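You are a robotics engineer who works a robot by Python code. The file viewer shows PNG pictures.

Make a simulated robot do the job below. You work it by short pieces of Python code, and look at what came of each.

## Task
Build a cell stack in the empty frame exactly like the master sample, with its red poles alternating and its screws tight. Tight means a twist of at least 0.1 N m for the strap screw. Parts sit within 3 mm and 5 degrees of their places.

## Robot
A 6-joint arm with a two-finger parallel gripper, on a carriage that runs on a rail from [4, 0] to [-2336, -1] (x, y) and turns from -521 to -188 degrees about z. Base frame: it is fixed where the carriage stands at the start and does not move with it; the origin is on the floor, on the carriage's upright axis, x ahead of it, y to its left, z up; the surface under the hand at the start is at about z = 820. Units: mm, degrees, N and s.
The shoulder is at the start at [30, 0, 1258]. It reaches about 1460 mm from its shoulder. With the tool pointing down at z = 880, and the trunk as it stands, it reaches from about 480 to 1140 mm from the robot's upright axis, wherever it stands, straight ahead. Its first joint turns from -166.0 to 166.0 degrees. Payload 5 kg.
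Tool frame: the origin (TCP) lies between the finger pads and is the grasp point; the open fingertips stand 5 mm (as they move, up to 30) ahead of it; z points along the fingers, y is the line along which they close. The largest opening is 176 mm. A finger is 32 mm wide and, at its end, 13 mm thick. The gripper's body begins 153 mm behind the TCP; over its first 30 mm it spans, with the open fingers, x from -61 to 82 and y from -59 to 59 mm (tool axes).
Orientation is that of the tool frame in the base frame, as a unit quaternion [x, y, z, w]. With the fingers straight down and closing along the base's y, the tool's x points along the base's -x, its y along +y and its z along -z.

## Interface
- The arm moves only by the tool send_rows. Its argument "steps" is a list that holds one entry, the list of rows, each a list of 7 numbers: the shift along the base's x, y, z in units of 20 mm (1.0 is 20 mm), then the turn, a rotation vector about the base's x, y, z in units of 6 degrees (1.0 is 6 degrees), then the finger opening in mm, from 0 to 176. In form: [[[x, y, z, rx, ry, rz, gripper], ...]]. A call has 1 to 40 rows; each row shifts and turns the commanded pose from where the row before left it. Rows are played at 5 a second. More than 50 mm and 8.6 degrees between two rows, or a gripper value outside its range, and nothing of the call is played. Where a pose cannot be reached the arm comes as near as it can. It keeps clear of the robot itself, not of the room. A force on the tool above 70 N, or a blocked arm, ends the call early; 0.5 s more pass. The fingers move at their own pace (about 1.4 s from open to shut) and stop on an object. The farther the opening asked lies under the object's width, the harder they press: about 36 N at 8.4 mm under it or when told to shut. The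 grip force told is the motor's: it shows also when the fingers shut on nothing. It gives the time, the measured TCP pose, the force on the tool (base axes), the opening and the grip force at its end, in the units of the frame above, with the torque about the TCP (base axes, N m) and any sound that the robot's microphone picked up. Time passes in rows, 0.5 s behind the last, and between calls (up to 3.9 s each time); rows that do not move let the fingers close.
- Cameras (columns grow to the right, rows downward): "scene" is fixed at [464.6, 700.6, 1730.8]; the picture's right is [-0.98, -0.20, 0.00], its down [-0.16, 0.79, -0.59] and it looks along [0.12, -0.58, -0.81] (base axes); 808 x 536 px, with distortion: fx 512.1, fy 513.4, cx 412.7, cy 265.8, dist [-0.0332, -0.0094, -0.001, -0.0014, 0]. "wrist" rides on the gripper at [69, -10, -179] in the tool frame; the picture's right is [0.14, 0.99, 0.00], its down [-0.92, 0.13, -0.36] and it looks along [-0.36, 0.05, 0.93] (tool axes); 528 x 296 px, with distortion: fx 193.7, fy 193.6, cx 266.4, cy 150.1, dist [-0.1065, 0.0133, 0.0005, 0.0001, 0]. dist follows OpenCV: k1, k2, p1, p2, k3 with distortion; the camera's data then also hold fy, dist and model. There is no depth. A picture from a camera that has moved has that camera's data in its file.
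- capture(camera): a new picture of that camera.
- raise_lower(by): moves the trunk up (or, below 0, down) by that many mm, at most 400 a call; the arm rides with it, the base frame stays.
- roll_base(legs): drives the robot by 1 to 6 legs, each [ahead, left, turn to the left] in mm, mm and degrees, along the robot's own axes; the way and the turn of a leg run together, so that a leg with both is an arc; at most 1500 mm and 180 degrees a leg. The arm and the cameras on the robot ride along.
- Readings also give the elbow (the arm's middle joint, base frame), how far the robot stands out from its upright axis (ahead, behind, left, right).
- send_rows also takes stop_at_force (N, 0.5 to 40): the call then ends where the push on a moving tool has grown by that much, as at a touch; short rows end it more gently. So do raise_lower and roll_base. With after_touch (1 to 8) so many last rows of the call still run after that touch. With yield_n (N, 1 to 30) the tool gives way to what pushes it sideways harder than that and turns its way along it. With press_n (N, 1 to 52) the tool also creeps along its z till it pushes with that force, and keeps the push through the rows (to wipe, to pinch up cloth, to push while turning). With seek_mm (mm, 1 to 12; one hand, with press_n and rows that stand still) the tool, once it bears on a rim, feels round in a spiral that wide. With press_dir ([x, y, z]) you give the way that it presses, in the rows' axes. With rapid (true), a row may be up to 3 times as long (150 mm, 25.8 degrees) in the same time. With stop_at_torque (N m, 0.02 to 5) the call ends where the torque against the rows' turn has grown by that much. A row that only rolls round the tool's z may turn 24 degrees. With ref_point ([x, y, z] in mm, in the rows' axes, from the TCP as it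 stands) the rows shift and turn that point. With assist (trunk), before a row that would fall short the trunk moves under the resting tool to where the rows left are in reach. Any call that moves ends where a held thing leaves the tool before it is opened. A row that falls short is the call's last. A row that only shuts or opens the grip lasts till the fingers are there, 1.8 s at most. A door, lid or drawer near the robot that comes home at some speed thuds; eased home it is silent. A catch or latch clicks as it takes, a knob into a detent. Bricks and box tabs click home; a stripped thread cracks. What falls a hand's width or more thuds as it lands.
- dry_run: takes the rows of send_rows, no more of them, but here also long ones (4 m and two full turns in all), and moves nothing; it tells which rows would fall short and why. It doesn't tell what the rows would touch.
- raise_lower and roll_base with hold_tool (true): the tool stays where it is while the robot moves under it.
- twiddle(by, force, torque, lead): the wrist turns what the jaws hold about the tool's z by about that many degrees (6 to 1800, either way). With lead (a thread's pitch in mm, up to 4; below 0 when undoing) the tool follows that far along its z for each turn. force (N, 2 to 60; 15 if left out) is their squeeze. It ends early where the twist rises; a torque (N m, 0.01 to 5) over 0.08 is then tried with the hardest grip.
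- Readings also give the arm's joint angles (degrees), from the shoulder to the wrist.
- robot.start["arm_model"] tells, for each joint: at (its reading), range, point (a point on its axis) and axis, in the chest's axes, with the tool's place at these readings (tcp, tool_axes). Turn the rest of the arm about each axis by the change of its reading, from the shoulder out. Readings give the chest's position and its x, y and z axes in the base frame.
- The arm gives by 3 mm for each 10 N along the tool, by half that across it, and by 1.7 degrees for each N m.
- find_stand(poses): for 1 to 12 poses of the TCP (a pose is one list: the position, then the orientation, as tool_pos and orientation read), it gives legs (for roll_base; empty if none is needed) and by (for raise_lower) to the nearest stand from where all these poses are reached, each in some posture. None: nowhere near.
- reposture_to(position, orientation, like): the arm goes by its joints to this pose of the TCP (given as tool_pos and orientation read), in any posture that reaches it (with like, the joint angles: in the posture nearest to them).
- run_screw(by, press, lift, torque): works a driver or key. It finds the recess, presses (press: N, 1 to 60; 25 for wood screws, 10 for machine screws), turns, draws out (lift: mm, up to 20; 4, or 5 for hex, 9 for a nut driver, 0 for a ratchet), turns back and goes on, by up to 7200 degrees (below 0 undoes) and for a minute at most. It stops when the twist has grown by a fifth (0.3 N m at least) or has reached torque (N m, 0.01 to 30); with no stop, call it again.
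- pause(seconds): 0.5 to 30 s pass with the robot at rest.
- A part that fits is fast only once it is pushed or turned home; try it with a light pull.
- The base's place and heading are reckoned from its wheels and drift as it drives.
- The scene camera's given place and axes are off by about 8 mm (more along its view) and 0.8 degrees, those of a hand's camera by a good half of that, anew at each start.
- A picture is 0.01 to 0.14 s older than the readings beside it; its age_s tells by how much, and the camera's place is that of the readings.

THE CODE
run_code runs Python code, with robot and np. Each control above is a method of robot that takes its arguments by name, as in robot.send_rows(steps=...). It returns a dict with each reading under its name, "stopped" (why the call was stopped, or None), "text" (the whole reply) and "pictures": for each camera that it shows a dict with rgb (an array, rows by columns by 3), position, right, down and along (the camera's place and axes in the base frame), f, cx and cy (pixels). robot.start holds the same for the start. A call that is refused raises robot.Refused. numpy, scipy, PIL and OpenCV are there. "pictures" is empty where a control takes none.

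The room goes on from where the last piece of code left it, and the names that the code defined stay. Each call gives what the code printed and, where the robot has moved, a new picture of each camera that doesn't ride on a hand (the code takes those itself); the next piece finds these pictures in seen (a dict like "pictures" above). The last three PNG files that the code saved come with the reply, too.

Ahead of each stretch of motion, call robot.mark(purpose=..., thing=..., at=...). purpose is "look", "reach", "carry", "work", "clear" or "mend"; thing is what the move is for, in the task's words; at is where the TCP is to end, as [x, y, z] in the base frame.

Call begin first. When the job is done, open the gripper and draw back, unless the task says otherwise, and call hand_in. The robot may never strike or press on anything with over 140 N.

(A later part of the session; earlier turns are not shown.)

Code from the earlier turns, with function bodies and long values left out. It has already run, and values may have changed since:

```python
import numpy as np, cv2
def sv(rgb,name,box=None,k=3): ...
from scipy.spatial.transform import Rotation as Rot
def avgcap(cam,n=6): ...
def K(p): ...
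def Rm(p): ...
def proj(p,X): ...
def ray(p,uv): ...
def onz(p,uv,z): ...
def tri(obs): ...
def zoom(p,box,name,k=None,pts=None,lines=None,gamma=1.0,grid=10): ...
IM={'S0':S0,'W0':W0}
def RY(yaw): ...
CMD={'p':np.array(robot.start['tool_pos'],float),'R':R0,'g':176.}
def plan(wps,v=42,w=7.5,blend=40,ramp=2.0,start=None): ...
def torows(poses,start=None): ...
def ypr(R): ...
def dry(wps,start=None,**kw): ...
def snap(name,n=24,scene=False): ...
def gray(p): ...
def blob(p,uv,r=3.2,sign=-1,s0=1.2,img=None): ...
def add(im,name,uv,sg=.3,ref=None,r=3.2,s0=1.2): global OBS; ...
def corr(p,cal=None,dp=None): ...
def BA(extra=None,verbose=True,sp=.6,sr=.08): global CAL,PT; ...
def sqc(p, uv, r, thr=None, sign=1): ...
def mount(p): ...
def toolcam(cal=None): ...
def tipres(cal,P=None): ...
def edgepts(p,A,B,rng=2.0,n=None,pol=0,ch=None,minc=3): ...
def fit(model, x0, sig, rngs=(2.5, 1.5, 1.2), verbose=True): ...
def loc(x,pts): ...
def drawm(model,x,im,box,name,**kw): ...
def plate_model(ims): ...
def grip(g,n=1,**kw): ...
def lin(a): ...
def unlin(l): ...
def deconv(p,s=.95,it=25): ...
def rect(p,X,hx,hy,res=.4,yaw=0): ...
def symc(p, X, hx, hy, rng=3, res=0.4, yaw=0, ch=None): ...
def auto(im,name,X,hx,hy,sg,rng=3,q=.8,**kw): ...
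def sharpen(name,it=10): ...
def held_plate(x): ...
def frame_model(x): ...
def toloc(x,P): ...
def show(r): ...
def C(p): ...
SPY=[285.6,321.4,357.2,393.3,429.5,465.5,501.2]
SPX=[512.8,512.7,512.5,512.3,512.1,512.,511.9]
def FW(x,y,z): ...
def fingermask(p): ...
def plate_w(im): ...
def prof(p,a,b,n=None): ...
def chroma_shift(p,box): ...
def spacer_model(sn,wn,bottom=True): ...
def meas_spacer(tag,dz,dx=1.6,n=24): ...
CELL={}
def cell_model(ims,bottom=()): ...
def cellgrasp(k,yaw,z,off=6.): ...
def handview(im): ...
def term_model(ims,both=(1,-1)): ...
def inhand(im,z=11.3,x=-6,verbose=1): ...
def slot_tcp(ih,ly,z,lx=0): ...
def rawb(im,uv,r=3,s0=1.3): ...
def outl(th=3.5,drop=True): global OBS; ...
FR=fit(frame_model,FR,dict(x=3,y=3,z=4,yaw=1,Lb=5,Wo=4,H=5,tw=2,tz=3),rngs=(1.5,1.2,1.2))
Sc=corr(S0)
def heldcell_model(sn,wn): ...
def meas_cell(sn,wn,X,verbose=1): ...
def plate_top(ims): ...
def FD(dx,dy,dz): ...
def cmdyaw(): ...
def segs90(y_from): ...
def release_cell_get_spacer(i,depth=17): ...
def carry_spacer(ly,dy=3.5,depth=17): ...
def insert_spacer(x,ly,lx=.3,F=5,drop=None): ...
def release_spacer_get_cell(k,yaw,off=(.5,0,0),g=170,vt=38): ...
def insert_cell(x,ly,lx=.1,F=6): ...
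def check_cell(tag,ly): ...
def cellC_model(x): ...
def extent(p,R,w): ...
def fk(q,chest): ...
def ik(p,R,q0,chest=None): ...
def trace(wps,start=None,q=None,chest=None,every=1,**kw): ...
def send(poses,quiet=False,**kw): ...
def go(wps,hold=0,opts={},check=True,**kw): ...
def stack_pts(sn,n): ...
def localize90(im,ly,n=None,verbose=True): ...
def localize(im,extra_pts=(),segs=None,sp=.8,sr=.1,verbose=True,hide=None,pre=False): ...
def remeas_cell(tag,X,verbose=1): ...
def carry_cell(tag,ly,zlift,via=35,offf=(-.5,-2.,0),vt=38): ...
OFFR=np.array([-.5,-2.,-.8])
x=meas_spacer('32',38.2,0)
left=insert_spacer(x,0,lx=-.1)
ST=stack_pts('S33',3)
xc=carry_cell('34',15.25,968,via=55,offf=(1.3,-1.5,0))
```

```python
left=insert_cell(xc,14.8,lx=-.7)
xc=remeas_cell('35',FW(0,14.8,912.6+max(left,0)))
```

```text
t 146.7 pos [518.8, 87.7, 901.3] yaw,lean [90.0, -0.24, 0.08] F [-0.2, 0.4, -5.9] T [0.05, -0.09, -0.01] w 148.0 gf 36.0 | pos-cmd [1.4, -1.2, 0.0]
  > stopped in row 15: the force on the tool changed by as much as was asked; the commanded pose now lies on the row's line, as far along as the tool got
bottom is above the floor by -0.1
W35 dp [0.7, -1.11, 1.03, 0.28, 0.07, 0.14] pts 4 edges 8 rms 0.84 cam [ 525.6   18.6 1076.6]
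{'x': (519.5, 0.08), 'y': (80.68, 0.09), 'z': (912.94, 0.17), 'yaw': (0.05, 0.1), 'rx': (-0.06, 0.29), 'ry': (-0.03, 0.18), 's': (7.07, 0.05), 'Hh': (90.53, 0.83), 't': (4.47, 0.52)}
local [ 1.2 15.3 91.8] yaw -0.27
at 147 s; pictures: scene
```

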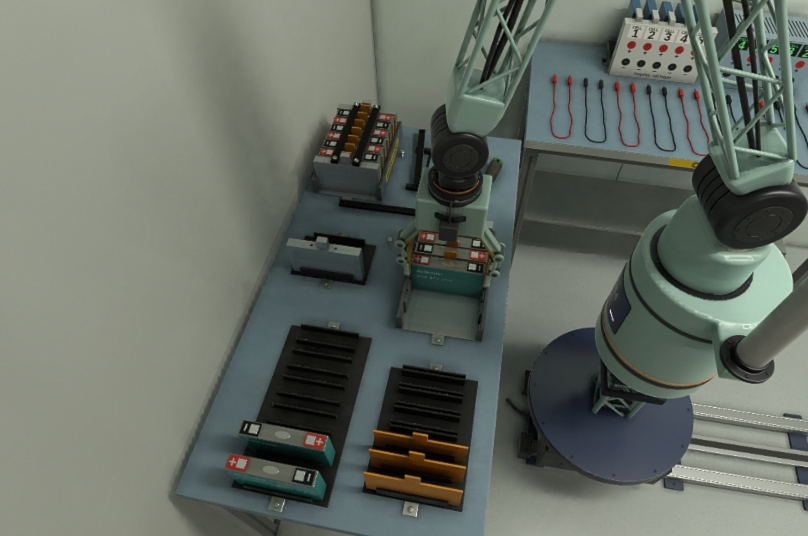

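```python
def snug(dx,dy,dyaw):
    p=CMD['p'].copy(); send([(p+FD(dx,dy,.2),RY(cmdyaw()+dyaw),CMD['g'])],quiet=True)
def release_cell_get_spacer(i,depth=17,snug=(0,0,0)):
    p=CMD['p'].copy()+FD(snug[0],snug[1],0); R=RY(cmdyaw()+snug[2])
    send(([(p,R,120)] if any(snug) else [])+[(p+[0,0,-.8],R,120)],quiet=True)
    robot.mark(purpose='clear',thing='cell',at=(p+[0,0,70]).round().tolist())
    send([(p+[0,0,-.8],R,162)],quiet=True)
    tgt=np.array([SPX[i],SPY[i],930.7+29.5-depth])
    robot.mark(purpose='reach',thing='spacer',at=tgt.round().tolist())
    y0=cmdyaw()
    go([(p+[0,0,48],None,162,0,26),(p+[0,10,92],y0-4,16,30,30),(tgt-OFFR+[0,0,52],.35,16,22),(tgt-OFFR,.35,16,0,18)],v=42,w=8)
    return grip(0,2)
OFFR=np.array([.5,-1.5,-.3]); OFFF=np.array([1.2,-.8,.8])
r=release_cell_get_spacer(4,snug=(-.7,-.8,.25))
r=carry_spacer(30.5)
x=meas_spacer('36',38.2,0)
zoom(IM['W36'],(140,45,340,200),'a.png',k=5,gamma=.8)
```

```text
t 152.4 pos [511.0, 429.7, 941.5] yaw,lean [0.34, 0.34, 0.23] F [-0.7, 0.1, 0.2] T [-0.01, 0.0, -0.03] w 15.8 gf 0.0 | pos-cmd [-0.6, -1.3, -2.0]
t 153.4 pos [511.2, 430.0, 941.4] yaw,lean [0.34, 0.11, 0.0] F ('mean', [-0.11, 0.66, -0.15]) T [0.1, 0.04, -0.06] w 2.8 gf 29.6 | pos-cmd [-0.4, -1.0, -2.1]
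t 156.7 pos [518.9, 99.6, 997.3] yaw,lean [0.34, 0.34, 0.23] F [0.2, -0.6, -0.6] T [0.05, 0.03, 0.01] w 2.8 gf 29.8 | pos-cmd [1.9, -0.5, -0.6]
W36 dp [0.5, -0.91, 0.85, 0.08, 0.1, 0.05] pts 4 edges 7 rms 0.39 cam [ 448.9   94.  1172.5]
{'x': (518.94, 0.27), 'y': (100.05, 0.22), 'z': (961.4, 0.47), 'yaw': (0.28, 0.23), 'rx': (0.01, 0.19), 'ry': (0.76, 0.3), 'T': (1.7, 0.1), 'Hh': (84.73, 0.64), 'b': (1.0, 0.21)}
local top [  0.8  34.7 140.2] start [ -1.   35.3 138.3]
a.png k 5 origin 140 45
at 157 s; pictures: scene, a.png
```

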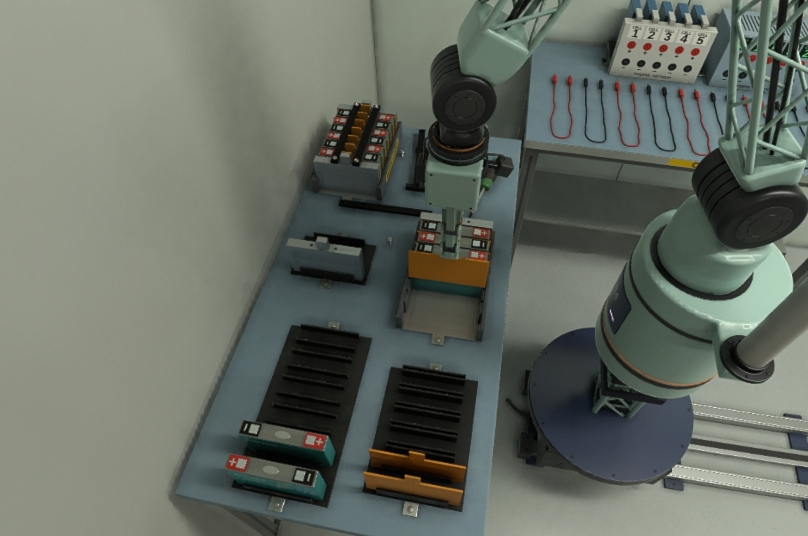

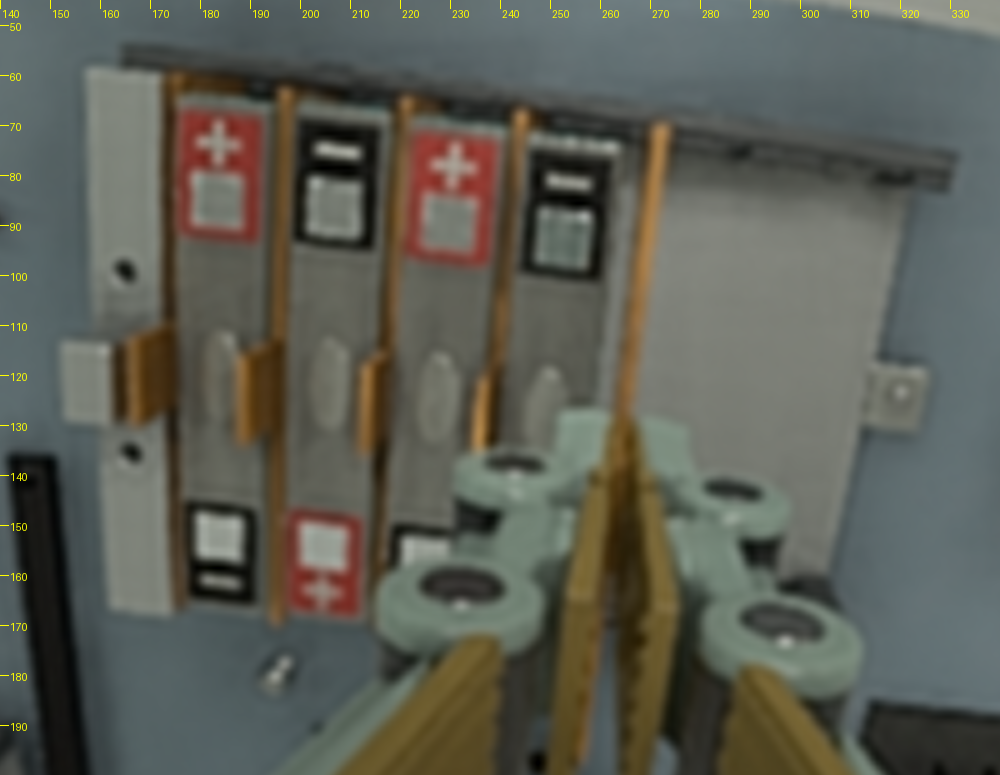

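```python
left=insert_spacer(x,30.5,lx=.1)
if left<3:
    r=release_spacer_get_cell('R2',CELL['R2']['yaw']+270,off=(.3,-1.7,0))
    W37=snap('W37',12); sharpen('W37'); IH=inhand('W37')
    zoom(W37,(0,0,528,296),'a.png',k=2,grid=50,gamma=.8)
```

```text
t 160.7 pos [517.7, 96.1, 942.1] yaw,lean [0.34, 0.23, 0.12] F [0.6, 0.2, 0.0] T [0.01, 0.0, 0.01] w 2.8 gf 29.8 | pos-cmd [1.3, 0.2, 0.0]
  > stopped in row 17: the force on the tool changed by as much as was asked; the commanded pose now lies on the row's line, as far along as the tool got
bottom is above the floor by -1.6
t 165.9 pos [732.3, 473.7, 900.3] yaw,lean [90.24, 0.08, -0.08] F [-0.4, 0.4, -0.4] T [0.02, -0.01, -0.01] w 169.8 gf 0.1 | pos-cmd [0.1, -3.7, 1.6]
{'x': (-4.21, 0.13), 'y': (0.03, 0.07), 'z': (11.52, 0.25), 'yaw': (90.0, 0.11), 's': (7.1, 0.06)}
a.png k 2 origin 0 0
at 166 s; pictures: scene, a.png
```

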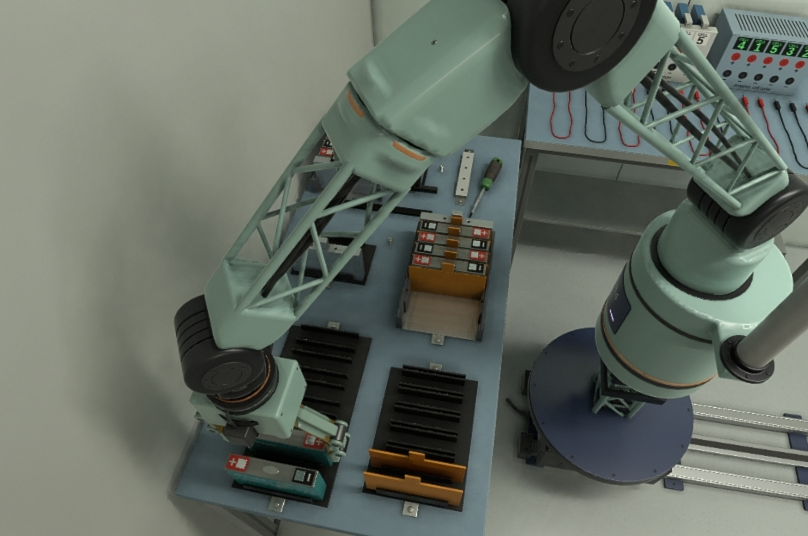

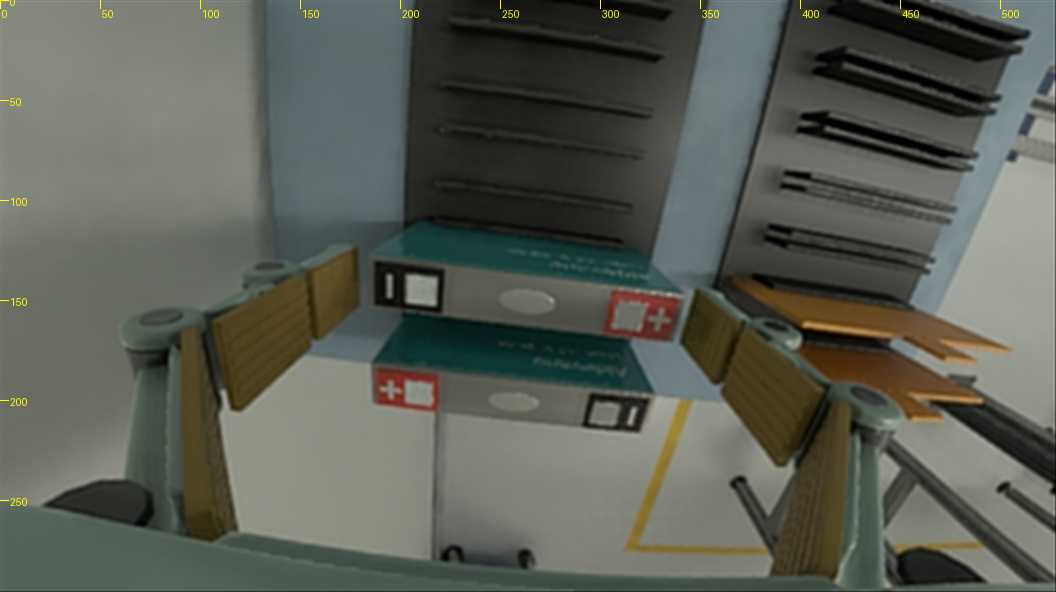

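```python
snap('S37',4,True); ST=stack_pts('S37',4); print([toloc(FR,s)[:,:2].round(1).tolist() for s in ST])
send([(CMD['p']+[0,1.5,0],CMD['R'],170)],quiet=True); IH['x']=-5.5
xc=carry_cell('38',45.75,968,via=55,offf=(1.3,-2,0))
zoom(IM['W38'],(150,0,380,200),'a.png',k=4,gamma=.8)
```

```text
[[[-47.1, -77.3], [49.2, -77.4]], [[-48.3, -46.0], [47.9, -46.3]], [[-47.9, -16.3], [47.9, -16.3]], [[-47.5, 14.9], [48.5, 14.7]]]
{'x': (-6.49, 0.13), 'y': (0.09, 0.08), 'z': (10.74, 0.26), 'yaw': (90.02, 0.1), 's': (7.13, 0.06)}
t 171.5 pos [518.2, 122.7, 954.5] yaw,lean [90.4, 0.08, -0.08] F [0.4, -0.2, -7.3] T [0.04, -0.02, -0.02] w 147.9 gf 35.5 | pos-cmd [1.3, -1.4, 0.1]
W38 dp [0.43, -1.74, 0.26, 0.13, 0.04, 0.01] pts 5 edges 1 rms 0.25 cam [ 525.3   53.9 1129.7]
{'x': (518.45, 0.08), 'y': (115.82, 0.09), 'z': (965.66, 0.17), 'yaw': (0.3, 0.09), 'rx': (0.15, 0.34), 'ry': (0.02, 0.17), 's': (7.09, 0.05), 'Hh': (94.95, 0.95), 't': (2.53, 0.48)}
[('S38', 2, -0.09), ('S38', 2, -0.04), ('S38', 2, 0.05), ('S38', 2, -0.09), ('S38', 2, -0.17), ('S38', 2, -0.05), ('S38', 2, 0.12), ('S38', 2, 0.21), ('W38', 3, -0.03), ('W38', 3, 0.04), ('W38', 3, -0.06), ('W38', 3, 0.16), ('W38', 3, -0.1), ('W38', 3, 0.17), ('W38', 3, -0.18), ('W38', 3, -0.0), ('S38', 19, 0.03), ('S38', 22, 0.04)]
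local [  0.4  50.5 144.5] yaw -0.02
a.png k 4 origin 150 0
at 171 s; pictures: scene, a.png
```

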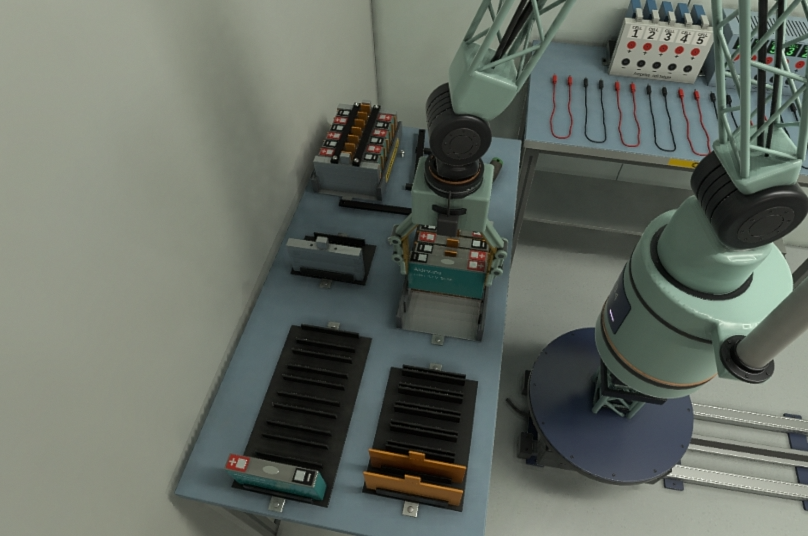

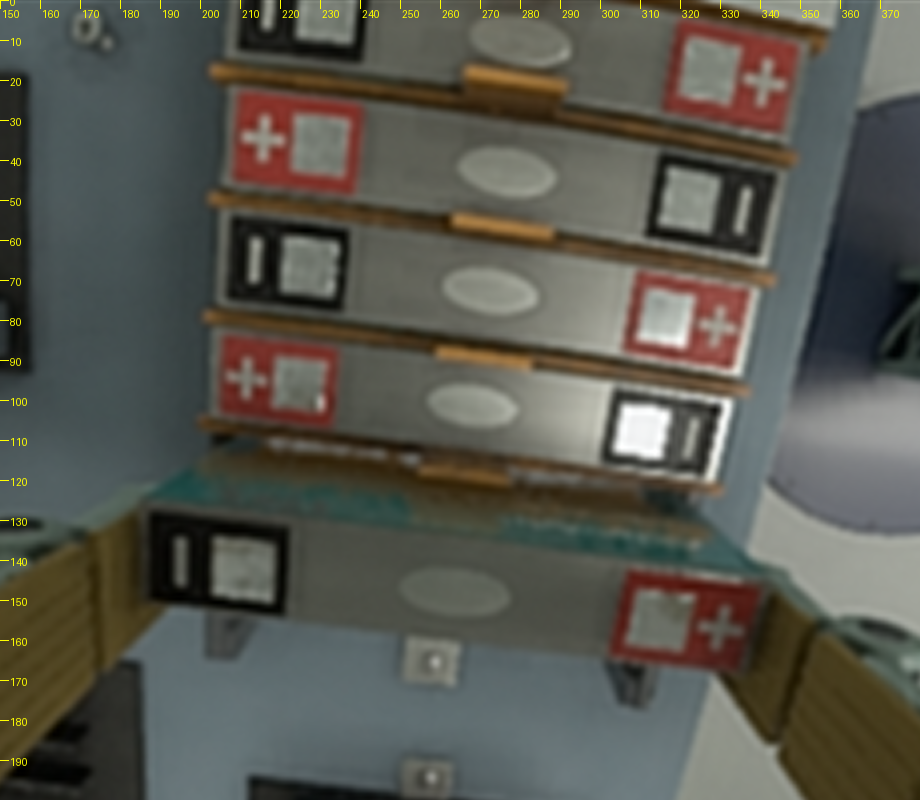

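```python
left=insert_cell(xc,45.1,lx=-.3)
xc=remeas_cell('39',FW(0,45.2,912.6+max(left,0)))
```

```text
t 174.9 pos [519.2, 116.9, 901.5] yaw,lean [90.32, -0.08, -0.08] F [3.5, 0.1, -6.0] T [0.02, 0.0, -0.04] w 147.9 gf 36.3 | pos-cmd [3.0, -1.8, 0.0]
  > stopped in row 15: the force on the tool changed by as much as was asked; the commanded pose now lies on the row's line, as far along as the tool got
bottom is above the floor by 0.5
W39 dp [-1.93, -1.86, 0.98, -0.05, 0.0, -0.01] pts 5 edges 1 rms 0.57 cam [ 524.7   46.7 1076.3]
{'x': (518.0, 0.08), 'y': (109.76, 0.09), 'z': (912.3, 0.18), 'yaw': (0.4, 0.1), 'rx': (0.02, 0.28), 'ry': (0.16, 0.19), 's': (7.08, 0.05), 'Hh': (91.54, 0.89), 't': (4.19, 0.53)}
local [-0.1 44.4 91.1] yaw 0.08
at 175 s; pictures: scene
```

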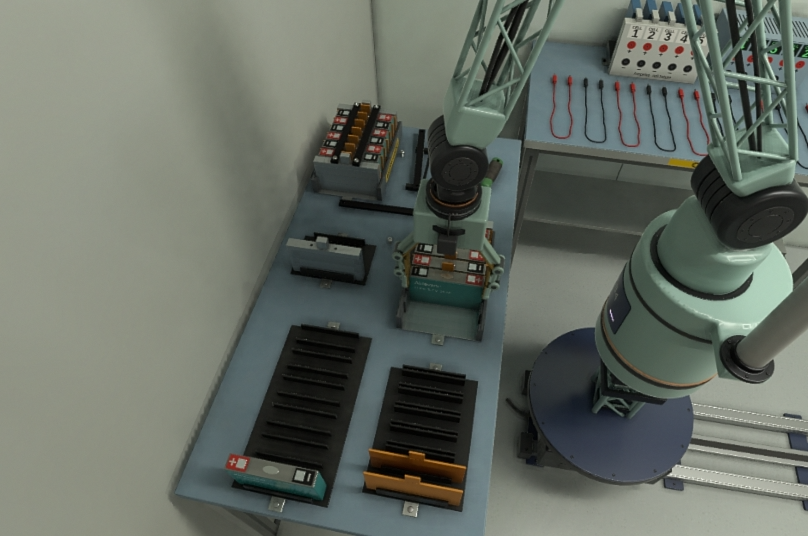

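```python
OFFR=np.array([0,-1.5,-.8])
r=release_cell_get_spacer(5)
r=carry_spacer(61)
x=meas_spacer('40',38.2,0)
zoom(IM['W40'],(120,45,340,200),'a.png',k=5,gamma=.8)
```

```text
t 179.9 pos [512.3, 465.5, 942.3] yaw,lean [0.34, 0.23, 0.0] F [0.6, 0.4, 0.9] T [-0.01, -0.03, 0.03] w 15.6 gf 0.0 | pos-cmd [0.3, -1.5, -1.7]
t 180.9 pos [512.3, 465.7, 942.5] yaw,lean [0.23, 0.0, -0.23] F ('mean', [0.28, 0.66, 0.11]) T [0.08, 0.0, -0.03] w 2.8 gf 30.1 | pos-cmd [0.3, -1.3, -1.5]
t 184.1 pos [519.6, 129.0, 999.9] yaw,lean [0.34, 0.12, -0.23] F [0.6, 0.0, -0.1] T [0.06, 0.02, 0.0] w 2.8 gf 29.5 | pos-cmd [2.8, -1.6, 2.0]
W40 dp [0.08, -0.51, 0.16, 0.03, 0.05, -0.02] pts 3 edges 8 rms 0.61 cam [ 450.3  122.4 1174.7]
{'x': (520.8, 0.31), 'y': (129.32, 0.22), 'z': (962.47, 0.41), 'yaw': (0.22, 0.23), 'rx': (0.02, 0.2), 'ry': (0.63, 0.31), 'T': (1.77, 0.1), 'Hh': (85.2, 0.66), 'b': (1.05, 0.22)}
local top [  2.8  64.  141.3] start [  0.5  63.6 140.5]
a.png k 5 origin 120 45
at 184 s; pictures: scene, a.png
```

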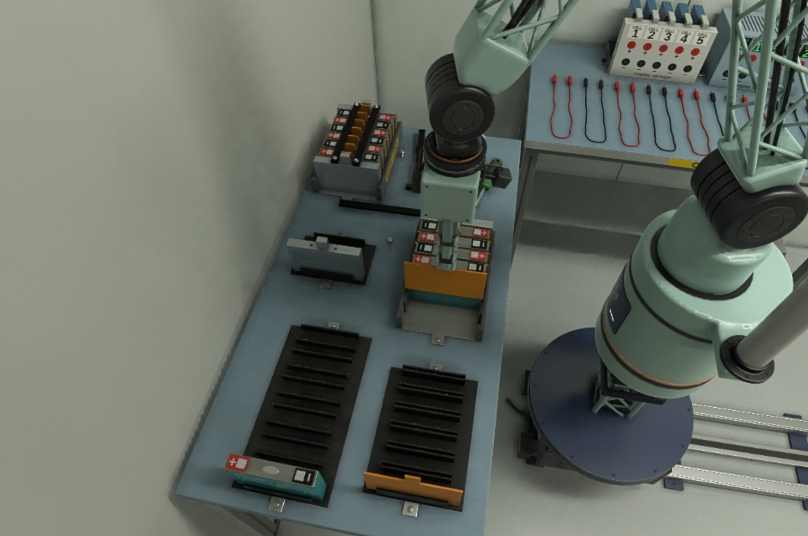

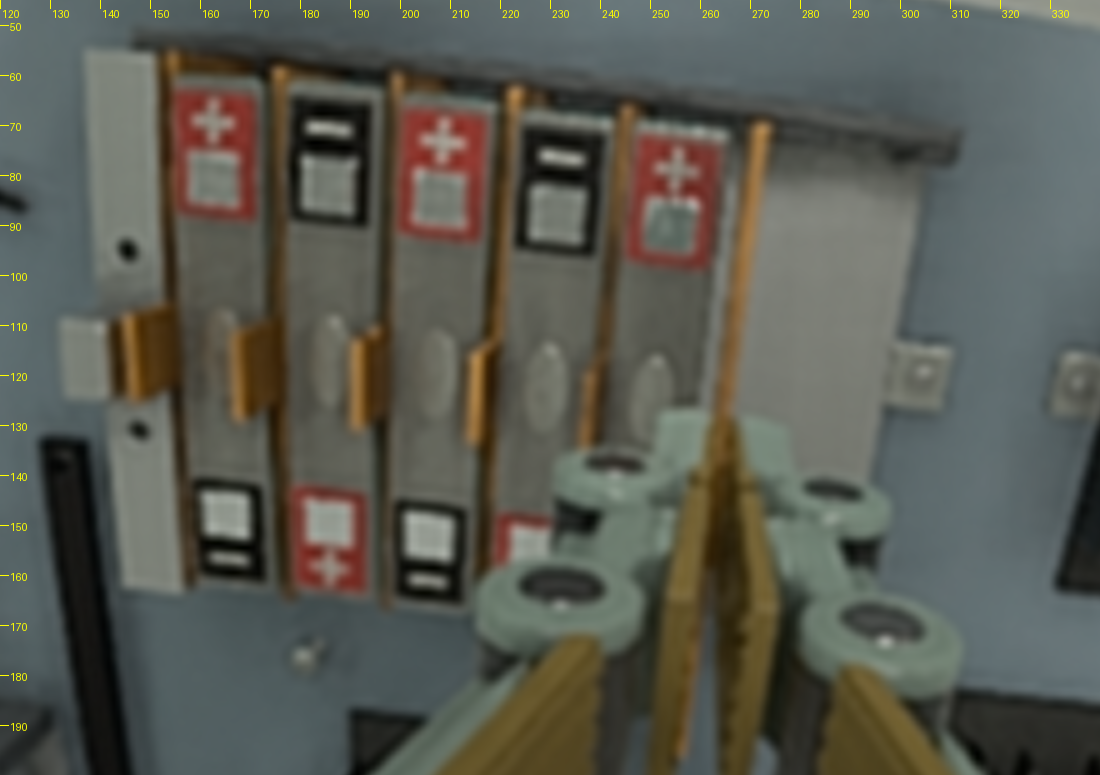

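```python
left=insert_spacer(x,61,lx=.1)
if left<3:
    r=release_spacer_get_cell('R3',CELL['R3']['yaw']+90,off=(.3,-2.8,0))
    W41=snap('W41',12); sharpen('W41'); IH=inhand('W41')
    zoom(W41,(0,0,528,296),'a.png',k=2,grid=50,gamma=.8)
else: x=meas_spacer('41',38.2,2)
```

```text
t 188.0 pos [516.3, 127.7, 944.2] yaw,lean [0.23, 0.0, 0.0] F [1.7, 0.0, -0.3] T [-0.06, -0.09, -0.09] w 2.8 gf 29.7 | pos-cmd [2.1, 0.1, 0.0]
  > stopped in row 17: the force on the tool changed by as much as was asked; the commanded pose now lies on the row's line, as far along as the tool got
bottom is above the floor by 1.6
t 193.4 pos [733.2, 533.5, 899.8] yaw,lean [90.16, 0.0, 0.0] F [-0.9, -0.2, -0.1] T [0.07, 0.01, -0.01] w 169.6 gf 0.0 | pos-cmd [1.2, -1.1, 1.1]
{'x': (-6.55, 0.13), 'y': (-0.17, 0.08), 'z': (11.75, 0.26), 'yaw': (90.13, 0.1), 's': (7.11, 0.06)}
a.png k 2 origin 0 0
at 193 s; pictures: scene, a.png
```

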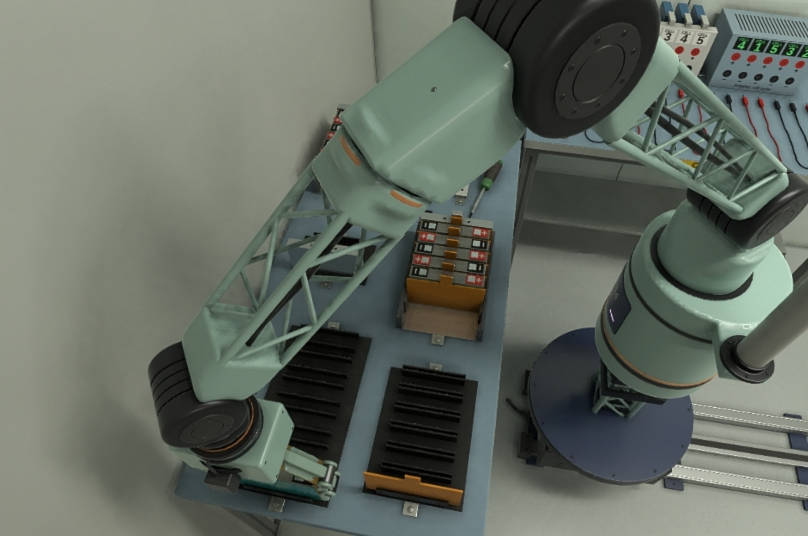

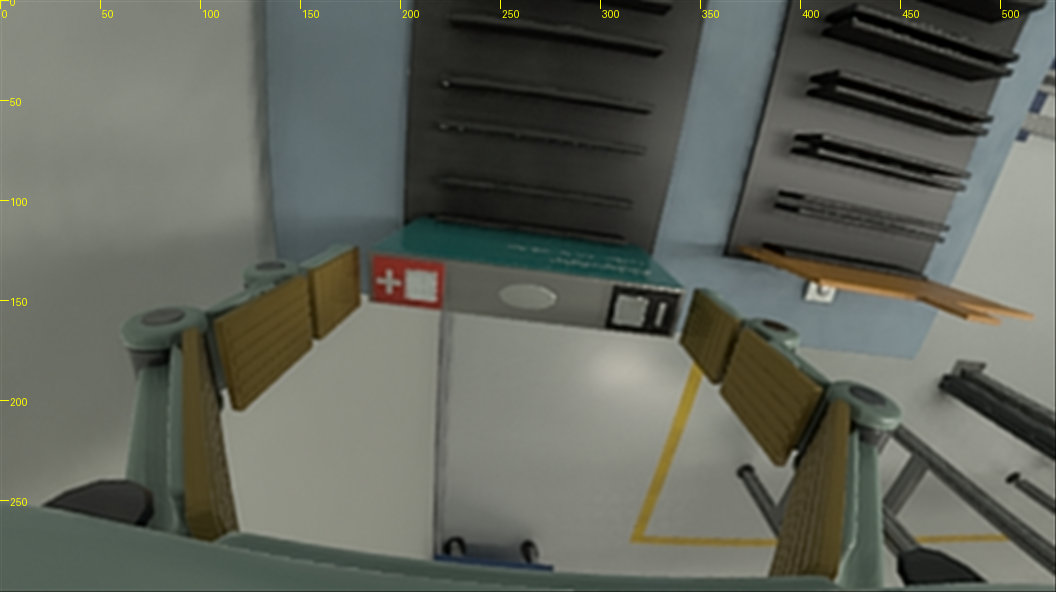

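```python
snap('S41',4,True); ST=stack_pts('S41',5); print([toloc(FR,s)[:,:2].round(1).tolist() for s in ST])
xc=carry_cell('42',76.25,968,via=50,offf=(1.8,-1.7,0))
zoom(IM['W42'],(150,0,380,200),'a.png',k=4,gamma=.8)
```

```text
[[[-47.1, -77.3], [49.2, -77.4]], [[-48.3, -46.0], [47.9, -46.2]], [[-47.9, -16.3], [48.0, -16.3]], [[-47.5, 14.8], [48.5, 14.7]], [[-48.4, 44.6], [47.9, 44.6]]]
{'x': (-6.39, 0.13), 'y': (0.17, 0.08), 'z': (11.61, 0.27), 'yaw': (90.16, 0.11), 's': (7.07, 0.06)}
t 198.3 pos [515.5, 150.4, 956.7] yaw,lean [90.08, 0.0, -0.16] F [0.7, 0.2, -6.8] T [0.02, 0.02, 0.02] w 148.0 gf 36.0 | pos-cmd [-0.8, -3.8, 3.1]
W42 dp [0.03, -1.06, 0.37, 0.04, 0.0, -0.02] pts 5 edges 0 rms 0.41 cam [ 521.5   80.6 1130.6]
{'x': (515.3, 0.08), 'y': (143.69, 0.09), 'z': (967.27, 0.17), 'yaw': (0.27, 0.09), 'rx': (0.0, 0.28), 'ry': (-0.07, 0.17), 's': (7.09, 0.05), 'Hh': (90.78, 0.8), 't': (2.81, 0.51)}
[('S42', 2, -0.16), ('S42', 2, -0.07), ('S42', 2, 0.08), ('S42', 2, 0.0), ('S42', 2, -0.24), ('S42', 2, 0.05), ('S42', 2, 0.1), ('S42', 2, 0.1), ('W42', 3, -0.09), ('W42', 3, 0.08), ('W42', 3, -0.08), ('W42', 3, 0.34), ('W42', 3, -0.0), ('W42', 3, 0.07), ('W42', 3, -0.13), ('W42', 3, -0.05), ('S42', 21, -0.01), ('S42', 22, 0.01)]
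local [ -2.6  78.4 146.1] yaw -0.05
a.png k 4 origin 150 0
at 198 s; pictures: scene, a.png
```

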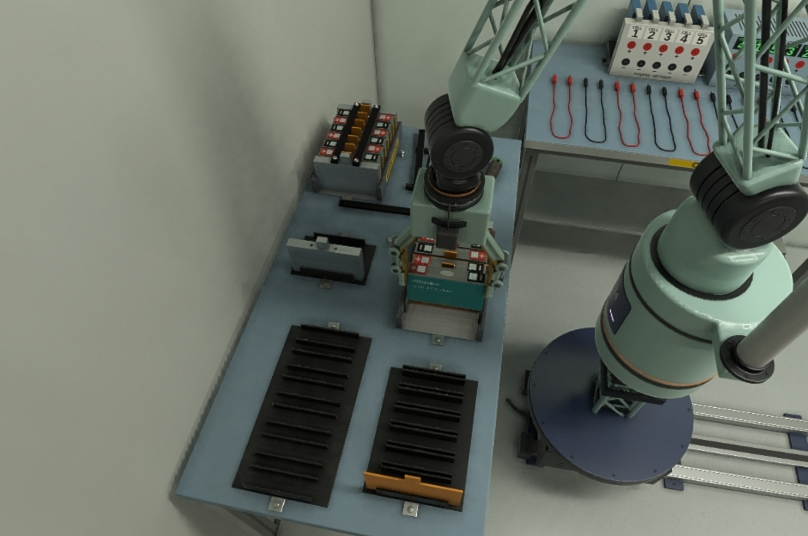

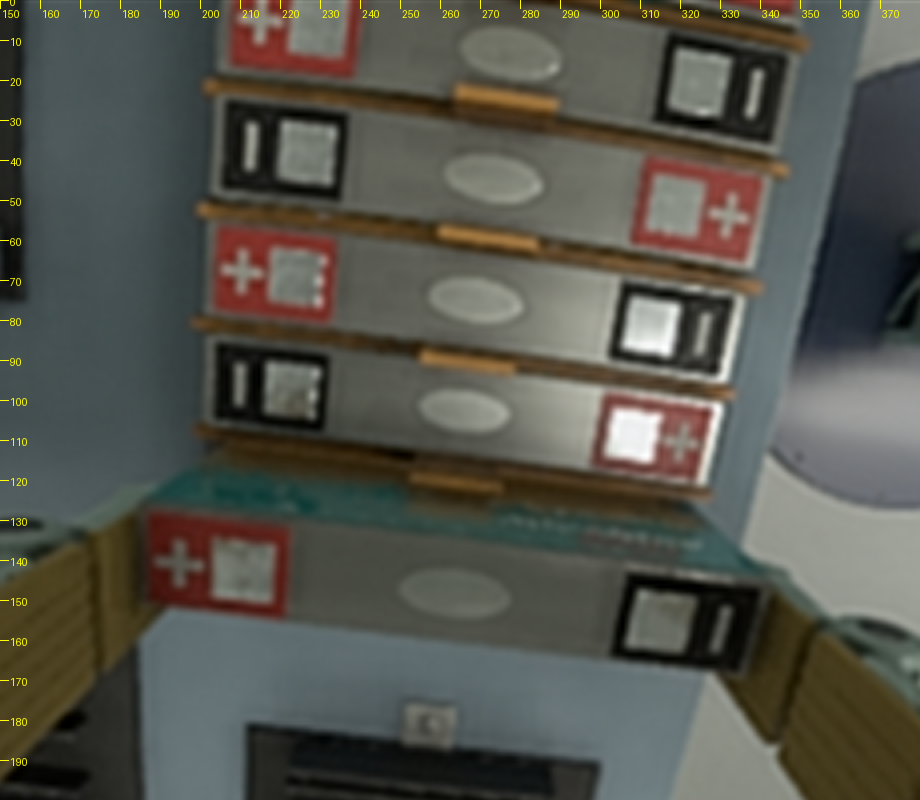

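```python
p=CMD['p'].copy()
r=go([(p+FD(1.1,-1.5,-7.5),None,None)],v=3,ramp=1)
xc=remeas_cell('43',FW(-.5,78,958.5))
```

```text
t 199.3 pos [517.2, 151.4, 947.0] yaw,lean [90.16, -0.08, -0.08] F [-0.6, -0.8, -7.6] T [0.05, -0.01, 0.02] w 148.0 gf 35.4 | pos-cmd [-0.2, -1.3, 0.9]
W43 dp [0.62, -1.11, 1.18, 0.02, 0.05, -0.04] pts 5 edges 0 rms 0.57 cam [ 523.7   80.8 1122.6]
{'x': (517.27, 0.08), 'y': (143.93, 0.09), 'z': (959.07, 0.18), 'yaw': (0.35, 0.1), 'rx': (-0.07, 0.3), 'ry': (0.09, 0.18), 's': (7.09, 0.05), 'Hh': (89.44, 0.85), 't': (3.45, 0.53)}
local [ -0.7  78.6 137.9] yaw 0.03
at 199 s; pictures: scene
```

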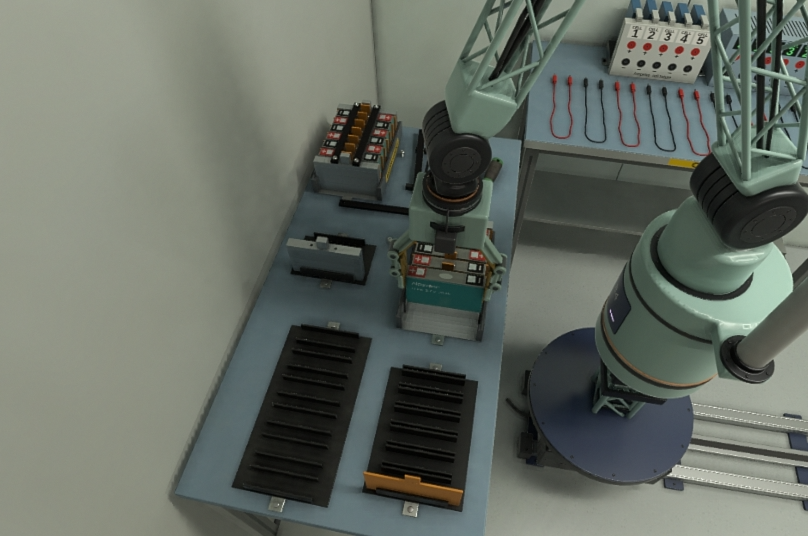

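```python
p=CMD['p'].copy()
r=go([(p+FD(0,-3.5,-38),None,None,2),(p+FD(0,-3.5,-52),None,None,0,3)],v=5,ramp=1,opts=dict(stop_at_force=6))
left=46.9-(p[2]-CMD['p'][2]); print(left)
xc=remeas_cell('44',FW(0,75.5,912.6+max(left,0)))
```

```text
t 202.5 pos [518.1, 148.2, 902.1] yaw,lean [90.16, -0.08, -0.08] F [-0.3, -0.2, -6.3] T [0.03, 0.01, -0.01] w 148.0 gf 35.7 | pos-cmd [0.7, -1.0, 0.0]
  > stopped in row 13: the force on the tool changed by as much as was asked; the commanded pose now lies on the row's line, as far along as the tool got
2.9323485051872
W44 dp [-1.3, -1.4, 0.48, 0.01, -0.02, -0.08] pts 5 edges 0 rms 0.76 cam [ 523.8   77.2 1075.6]
{'x': (517.9, 0.08), 'y': (140.07, 0.09), 'z': (912.05, 0.17), 'yaw': (0.4, 0.1), 'rx': (0.02, 0.28), 'ry': (-0.06, 0.18), 's': (7.09, 0.05), 'Hh': (91.61, 0.94), 't': (3.98, 0.55)}
local [-0.1 74.7 90.9] yaw 0.08
at 202 s; pictures: scene
```

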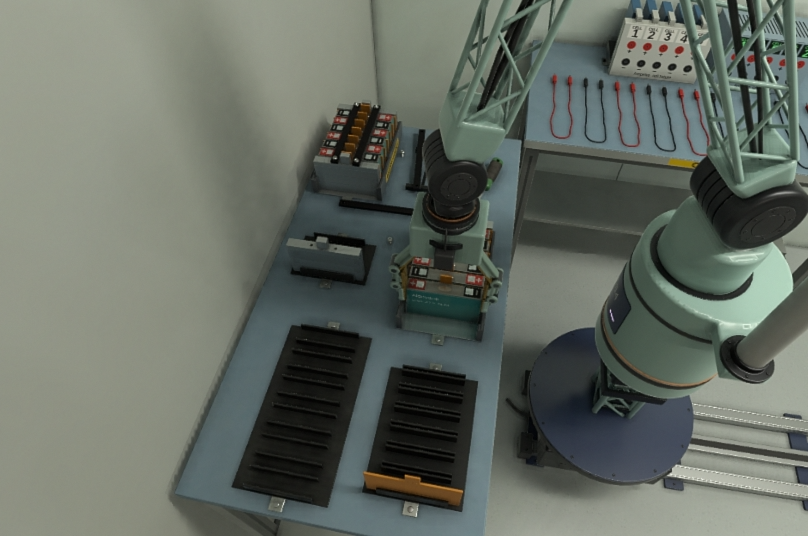

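```python
EB=fit(plate_top(['S0']),dict(x=778.5,y=84,z=908.7,yaw=.35,L=78,T=10),dict(x=3,y=3,yaw=1,L=1,T=.5)); print(PT['eB1'],PT['eB2'])
p=CMD['p'].copy()
send([(p+[0,0,-.8],CMD['R'],120)],quiet=True)
robot.mark(purpose='clear',thing='cell',at=(p+[0,0,70]).round().tolist())
send([(p+[0,0,-.8],CMD['R'],162)],quiet=True)
tgt=np.array([778.6,84,943.5]); off=np.array([1,-1.3,0])
robot.mark(purpose='reach',thing='end plate',at=tgt.round().tolist())
y0=cmdyaw()
r=go([(p+[0,0,48],None,162,0,26),(p+[10,0,92],y0-4,34,30,30),(tgt-off+[0,0,52],.35,34,22),(tgt-off,.35,34,0,16)],v=42,w=8)
r=grip(0,2)
ly=102.3; h=FW(0,ly+2.5,1001)-[1,-1.3,0]
robot.mark(purpose='carry',thing='end plate',at=FW(0,103.4,946).round().tolist())
p=CMD['p'].copy()
r=go([(p+[0,0,66],None,0,25,26),([700,h[1]+4,1012],.32,0,40),([h[0]+30,h[1]+2,1010],.32,0,20),(h,.32,0,0,12)],hold=1,v=36)
W45=snap('W45'); S45=snap('S45',4,True); sharpen('W45')
zoom(W45,(100,45,340,215),'a.png',k=5,gamma=.8); zoom(S45,(385,215,505,345),'b.png',k=8,gamma=.8)
```

```text
{'x': (779.59, 0.3), 'y': (82.51, 0.17), 'yaw': (0.18, 0.19), 'L': (78.19, 0.29), 'T': (10.17, 0.16)}
[753.   83.7 910.1] [804.5  83.8 910.2]
t 208.1 pos [779.1, 84.1, 942.9] yaw,lean [0.23, 0.0, -0.23] F [-0.1, -0.4, 0.5] T [-0.05, -0.01, 0.02] w 33.8 gf 0.0 | pos-cmd [1.5, -1.2, -0.6]
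t 209.0 pos [779.2, 84.1, 942.7] yaw,lean [0.23, 0.0, -0.23] F ('mean', [0.14, -0.16, 0.03]) T [0.02, 0.09, -0.01] w 14.3 gf 35.3 | pos-cmd [1.6, -1.2, -0.8]
t 212.5 pos [518.5, 169.3, 999.8] yaw,lean [0.23, 0.12, -0.23] F [-0.6, 0.2, -6.8] T [0.0, 0.0, 0.01] w 14.3 gf 35.7 | pos-cmd [1.7, -2.1, -1.2]
a.png k 5 origin 100 45
b.png k 8 origin 385 215
at 212 s; pictures: scene, a.png, b.png
```

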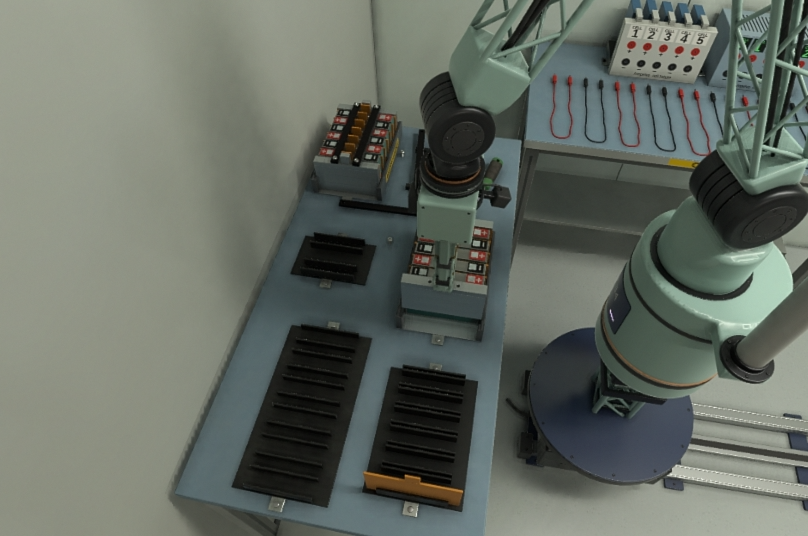

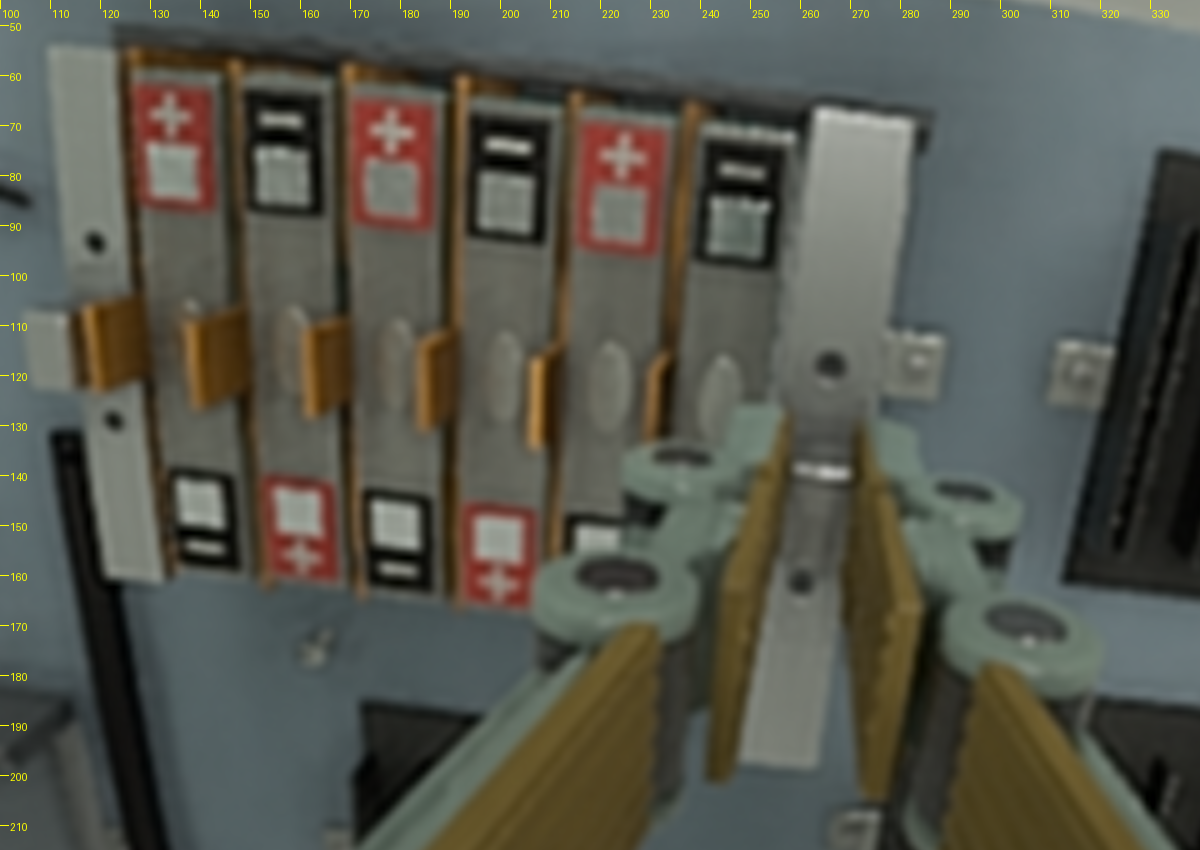

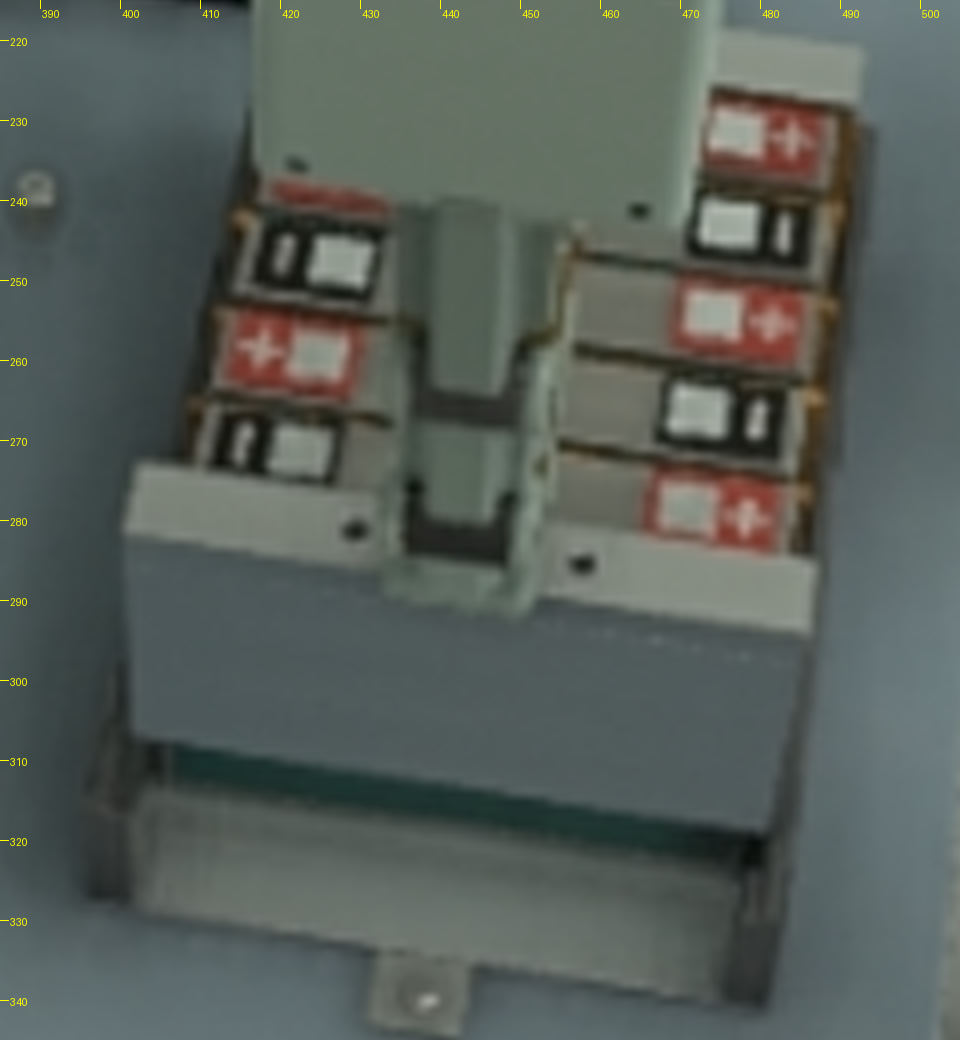

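```python
def localizeS(im,verbose=True,hide=None,skip=()):
    # wrist picture located by the stack's poles
    p=IM[im]; p['dp']=np.zeros(6); ex=[]; m=cv2.dilate(fingermask(p),np.ones((15,15),np.uint8))
    if hide: cv2.fillPoly(m,[np.array(h,np.int32) for h in hide],1)
    for i,s in enumerate(ST):
        for j,X in enumerate(s):
            uv=proj(corr(p),X)[0]
            if (i,j) in skip or not(14<uv[0]<513 and 14<uv[1]<280) or m[int(uv[1]),int(uv[0])]: continue
            Y,c=symc(p,X,10.5,11,4.5,ch='min')
            if c>.88: ex.append((X,proj(corr(p),Y)[0],.22))
    Lb,Wo,H=FR['Lb'],FR['Wo'],FR['H']
    sg=[((sx*FR['tw'],sy*(Lb+5),FR['tz']),(sx*FR['tw'],sy*(Lb+20),FR['tz']),{}) for sx in(1,-1) for sy in((1,) if corr(p)['position'][1]>60 else (-1,))]
    localize(im,extra_pts=ex,segs=sg,sp=1.2,sr=.15,verbose=verbose,hide=hide)
def held_plate(sn,wn):
    def m(x):
        L,T,Hh=78,10,x['Hh'];o=[]
        def S(im,a,b,**k):
            P=Rot.from_euler('xy',[x['rx'],x['ry']],degrees=True).apply(np.array([a,b],float)); o.append((im,*loc(x,P),k))
        for im in(sn,wn):
            for s in(1,-1):
                if not(im==sn and s<0): S(im,(-L+3,s*T,0),(-34,s*T,0))
                S(im,(s*L,-T+2,0),(s*L,T-2,0))
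                if s>0: S(im,(45 if im==wn else 34,s*T,0),(L-3,s*T,0))
        S(sn,(L,T,-5),(L,T,-45));S(sn,(-L+8,T,-Hh),(L-8,T,-Hh))
        return o
    return m
def meas_plate(sn,wn,X):
    localizeS(wn)
    x=fit(held_plate(sn,wn),dict(x=X[0],y=X[1],z=X[2],yaw=.3,Hh=90,rx=0,ry=0),dict(x=3,y=3,z=3,yaw=1,Hh=3,rx=.2,ry=.3),rngs=(2,1.2,1.2),verbose=2)
    print('local',toloc(FR,[x['x'],x['y'],x['z']])[0],round(x['yaw']-FR['yaw'],2)); return x
for s in ST: s[:]=[onz(Sc,proj(Sc,X),912.5)[0] for X in s]
xp=meas_plate('S45','W45',[518.5,169.3,966.8])
drawm(held_plate('S45','W45'),xp,'S45',(385,255,505,345),'b.png',k=9,gamma=.8)
# straps: hole spacing
for k in('st1a','st1b','st2a','st2b','ms1','ms2','ms3','ms4'): print(k,PT[k])
```

```text
W45 dp [-0.25, -1.36, 1.86, -0.07, 0.08, 0.11] pts 8 edges 2 rms 0.82 cam [ 448.2  161.4 1174. ]
{'x': (517.45, 0.12), 'y': (168.81, 0.1), 'z': (967.3, 0.25), 'yaw': (0.12, 0.09), 'Hh': (87.33, 0.74), 'rx': (-0.06, 0.21), 'ry': (0.2, 0.2)}
[('S45', 7, 0.06), ('S45', 2, 0.12), ('S45', 7, 0.11), ('S45', 2, 0.3), ('W45', 12, 0.43), ('W45', 4, -0.09), ('W45', 6, -0.06), ('W45', 11, -0.32), ('W45', 5, -0.07), ('S45', 4, 0.13), ('S45', 24, -0.02)]
local [ -0.4 103.5 146.1] -0.2
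b.png k 9 origin 385 255
st1a [ 659.3 -402.3  838.5]
st1b [ 635.6 -197.7  837.4]
st2a [ 596.7 -125.7  822.4]
st2b [ 803.  -118.4  829.6]
ms1 [ 774.5 -378.1  921.4]
ms2 [ 773.6 -171.1  921.3]
ms3 [ 827.3 -377.4  921.4]
ms4 [ 825.9 -170.7  921.4]
at 212 s; pictures: b.png
```

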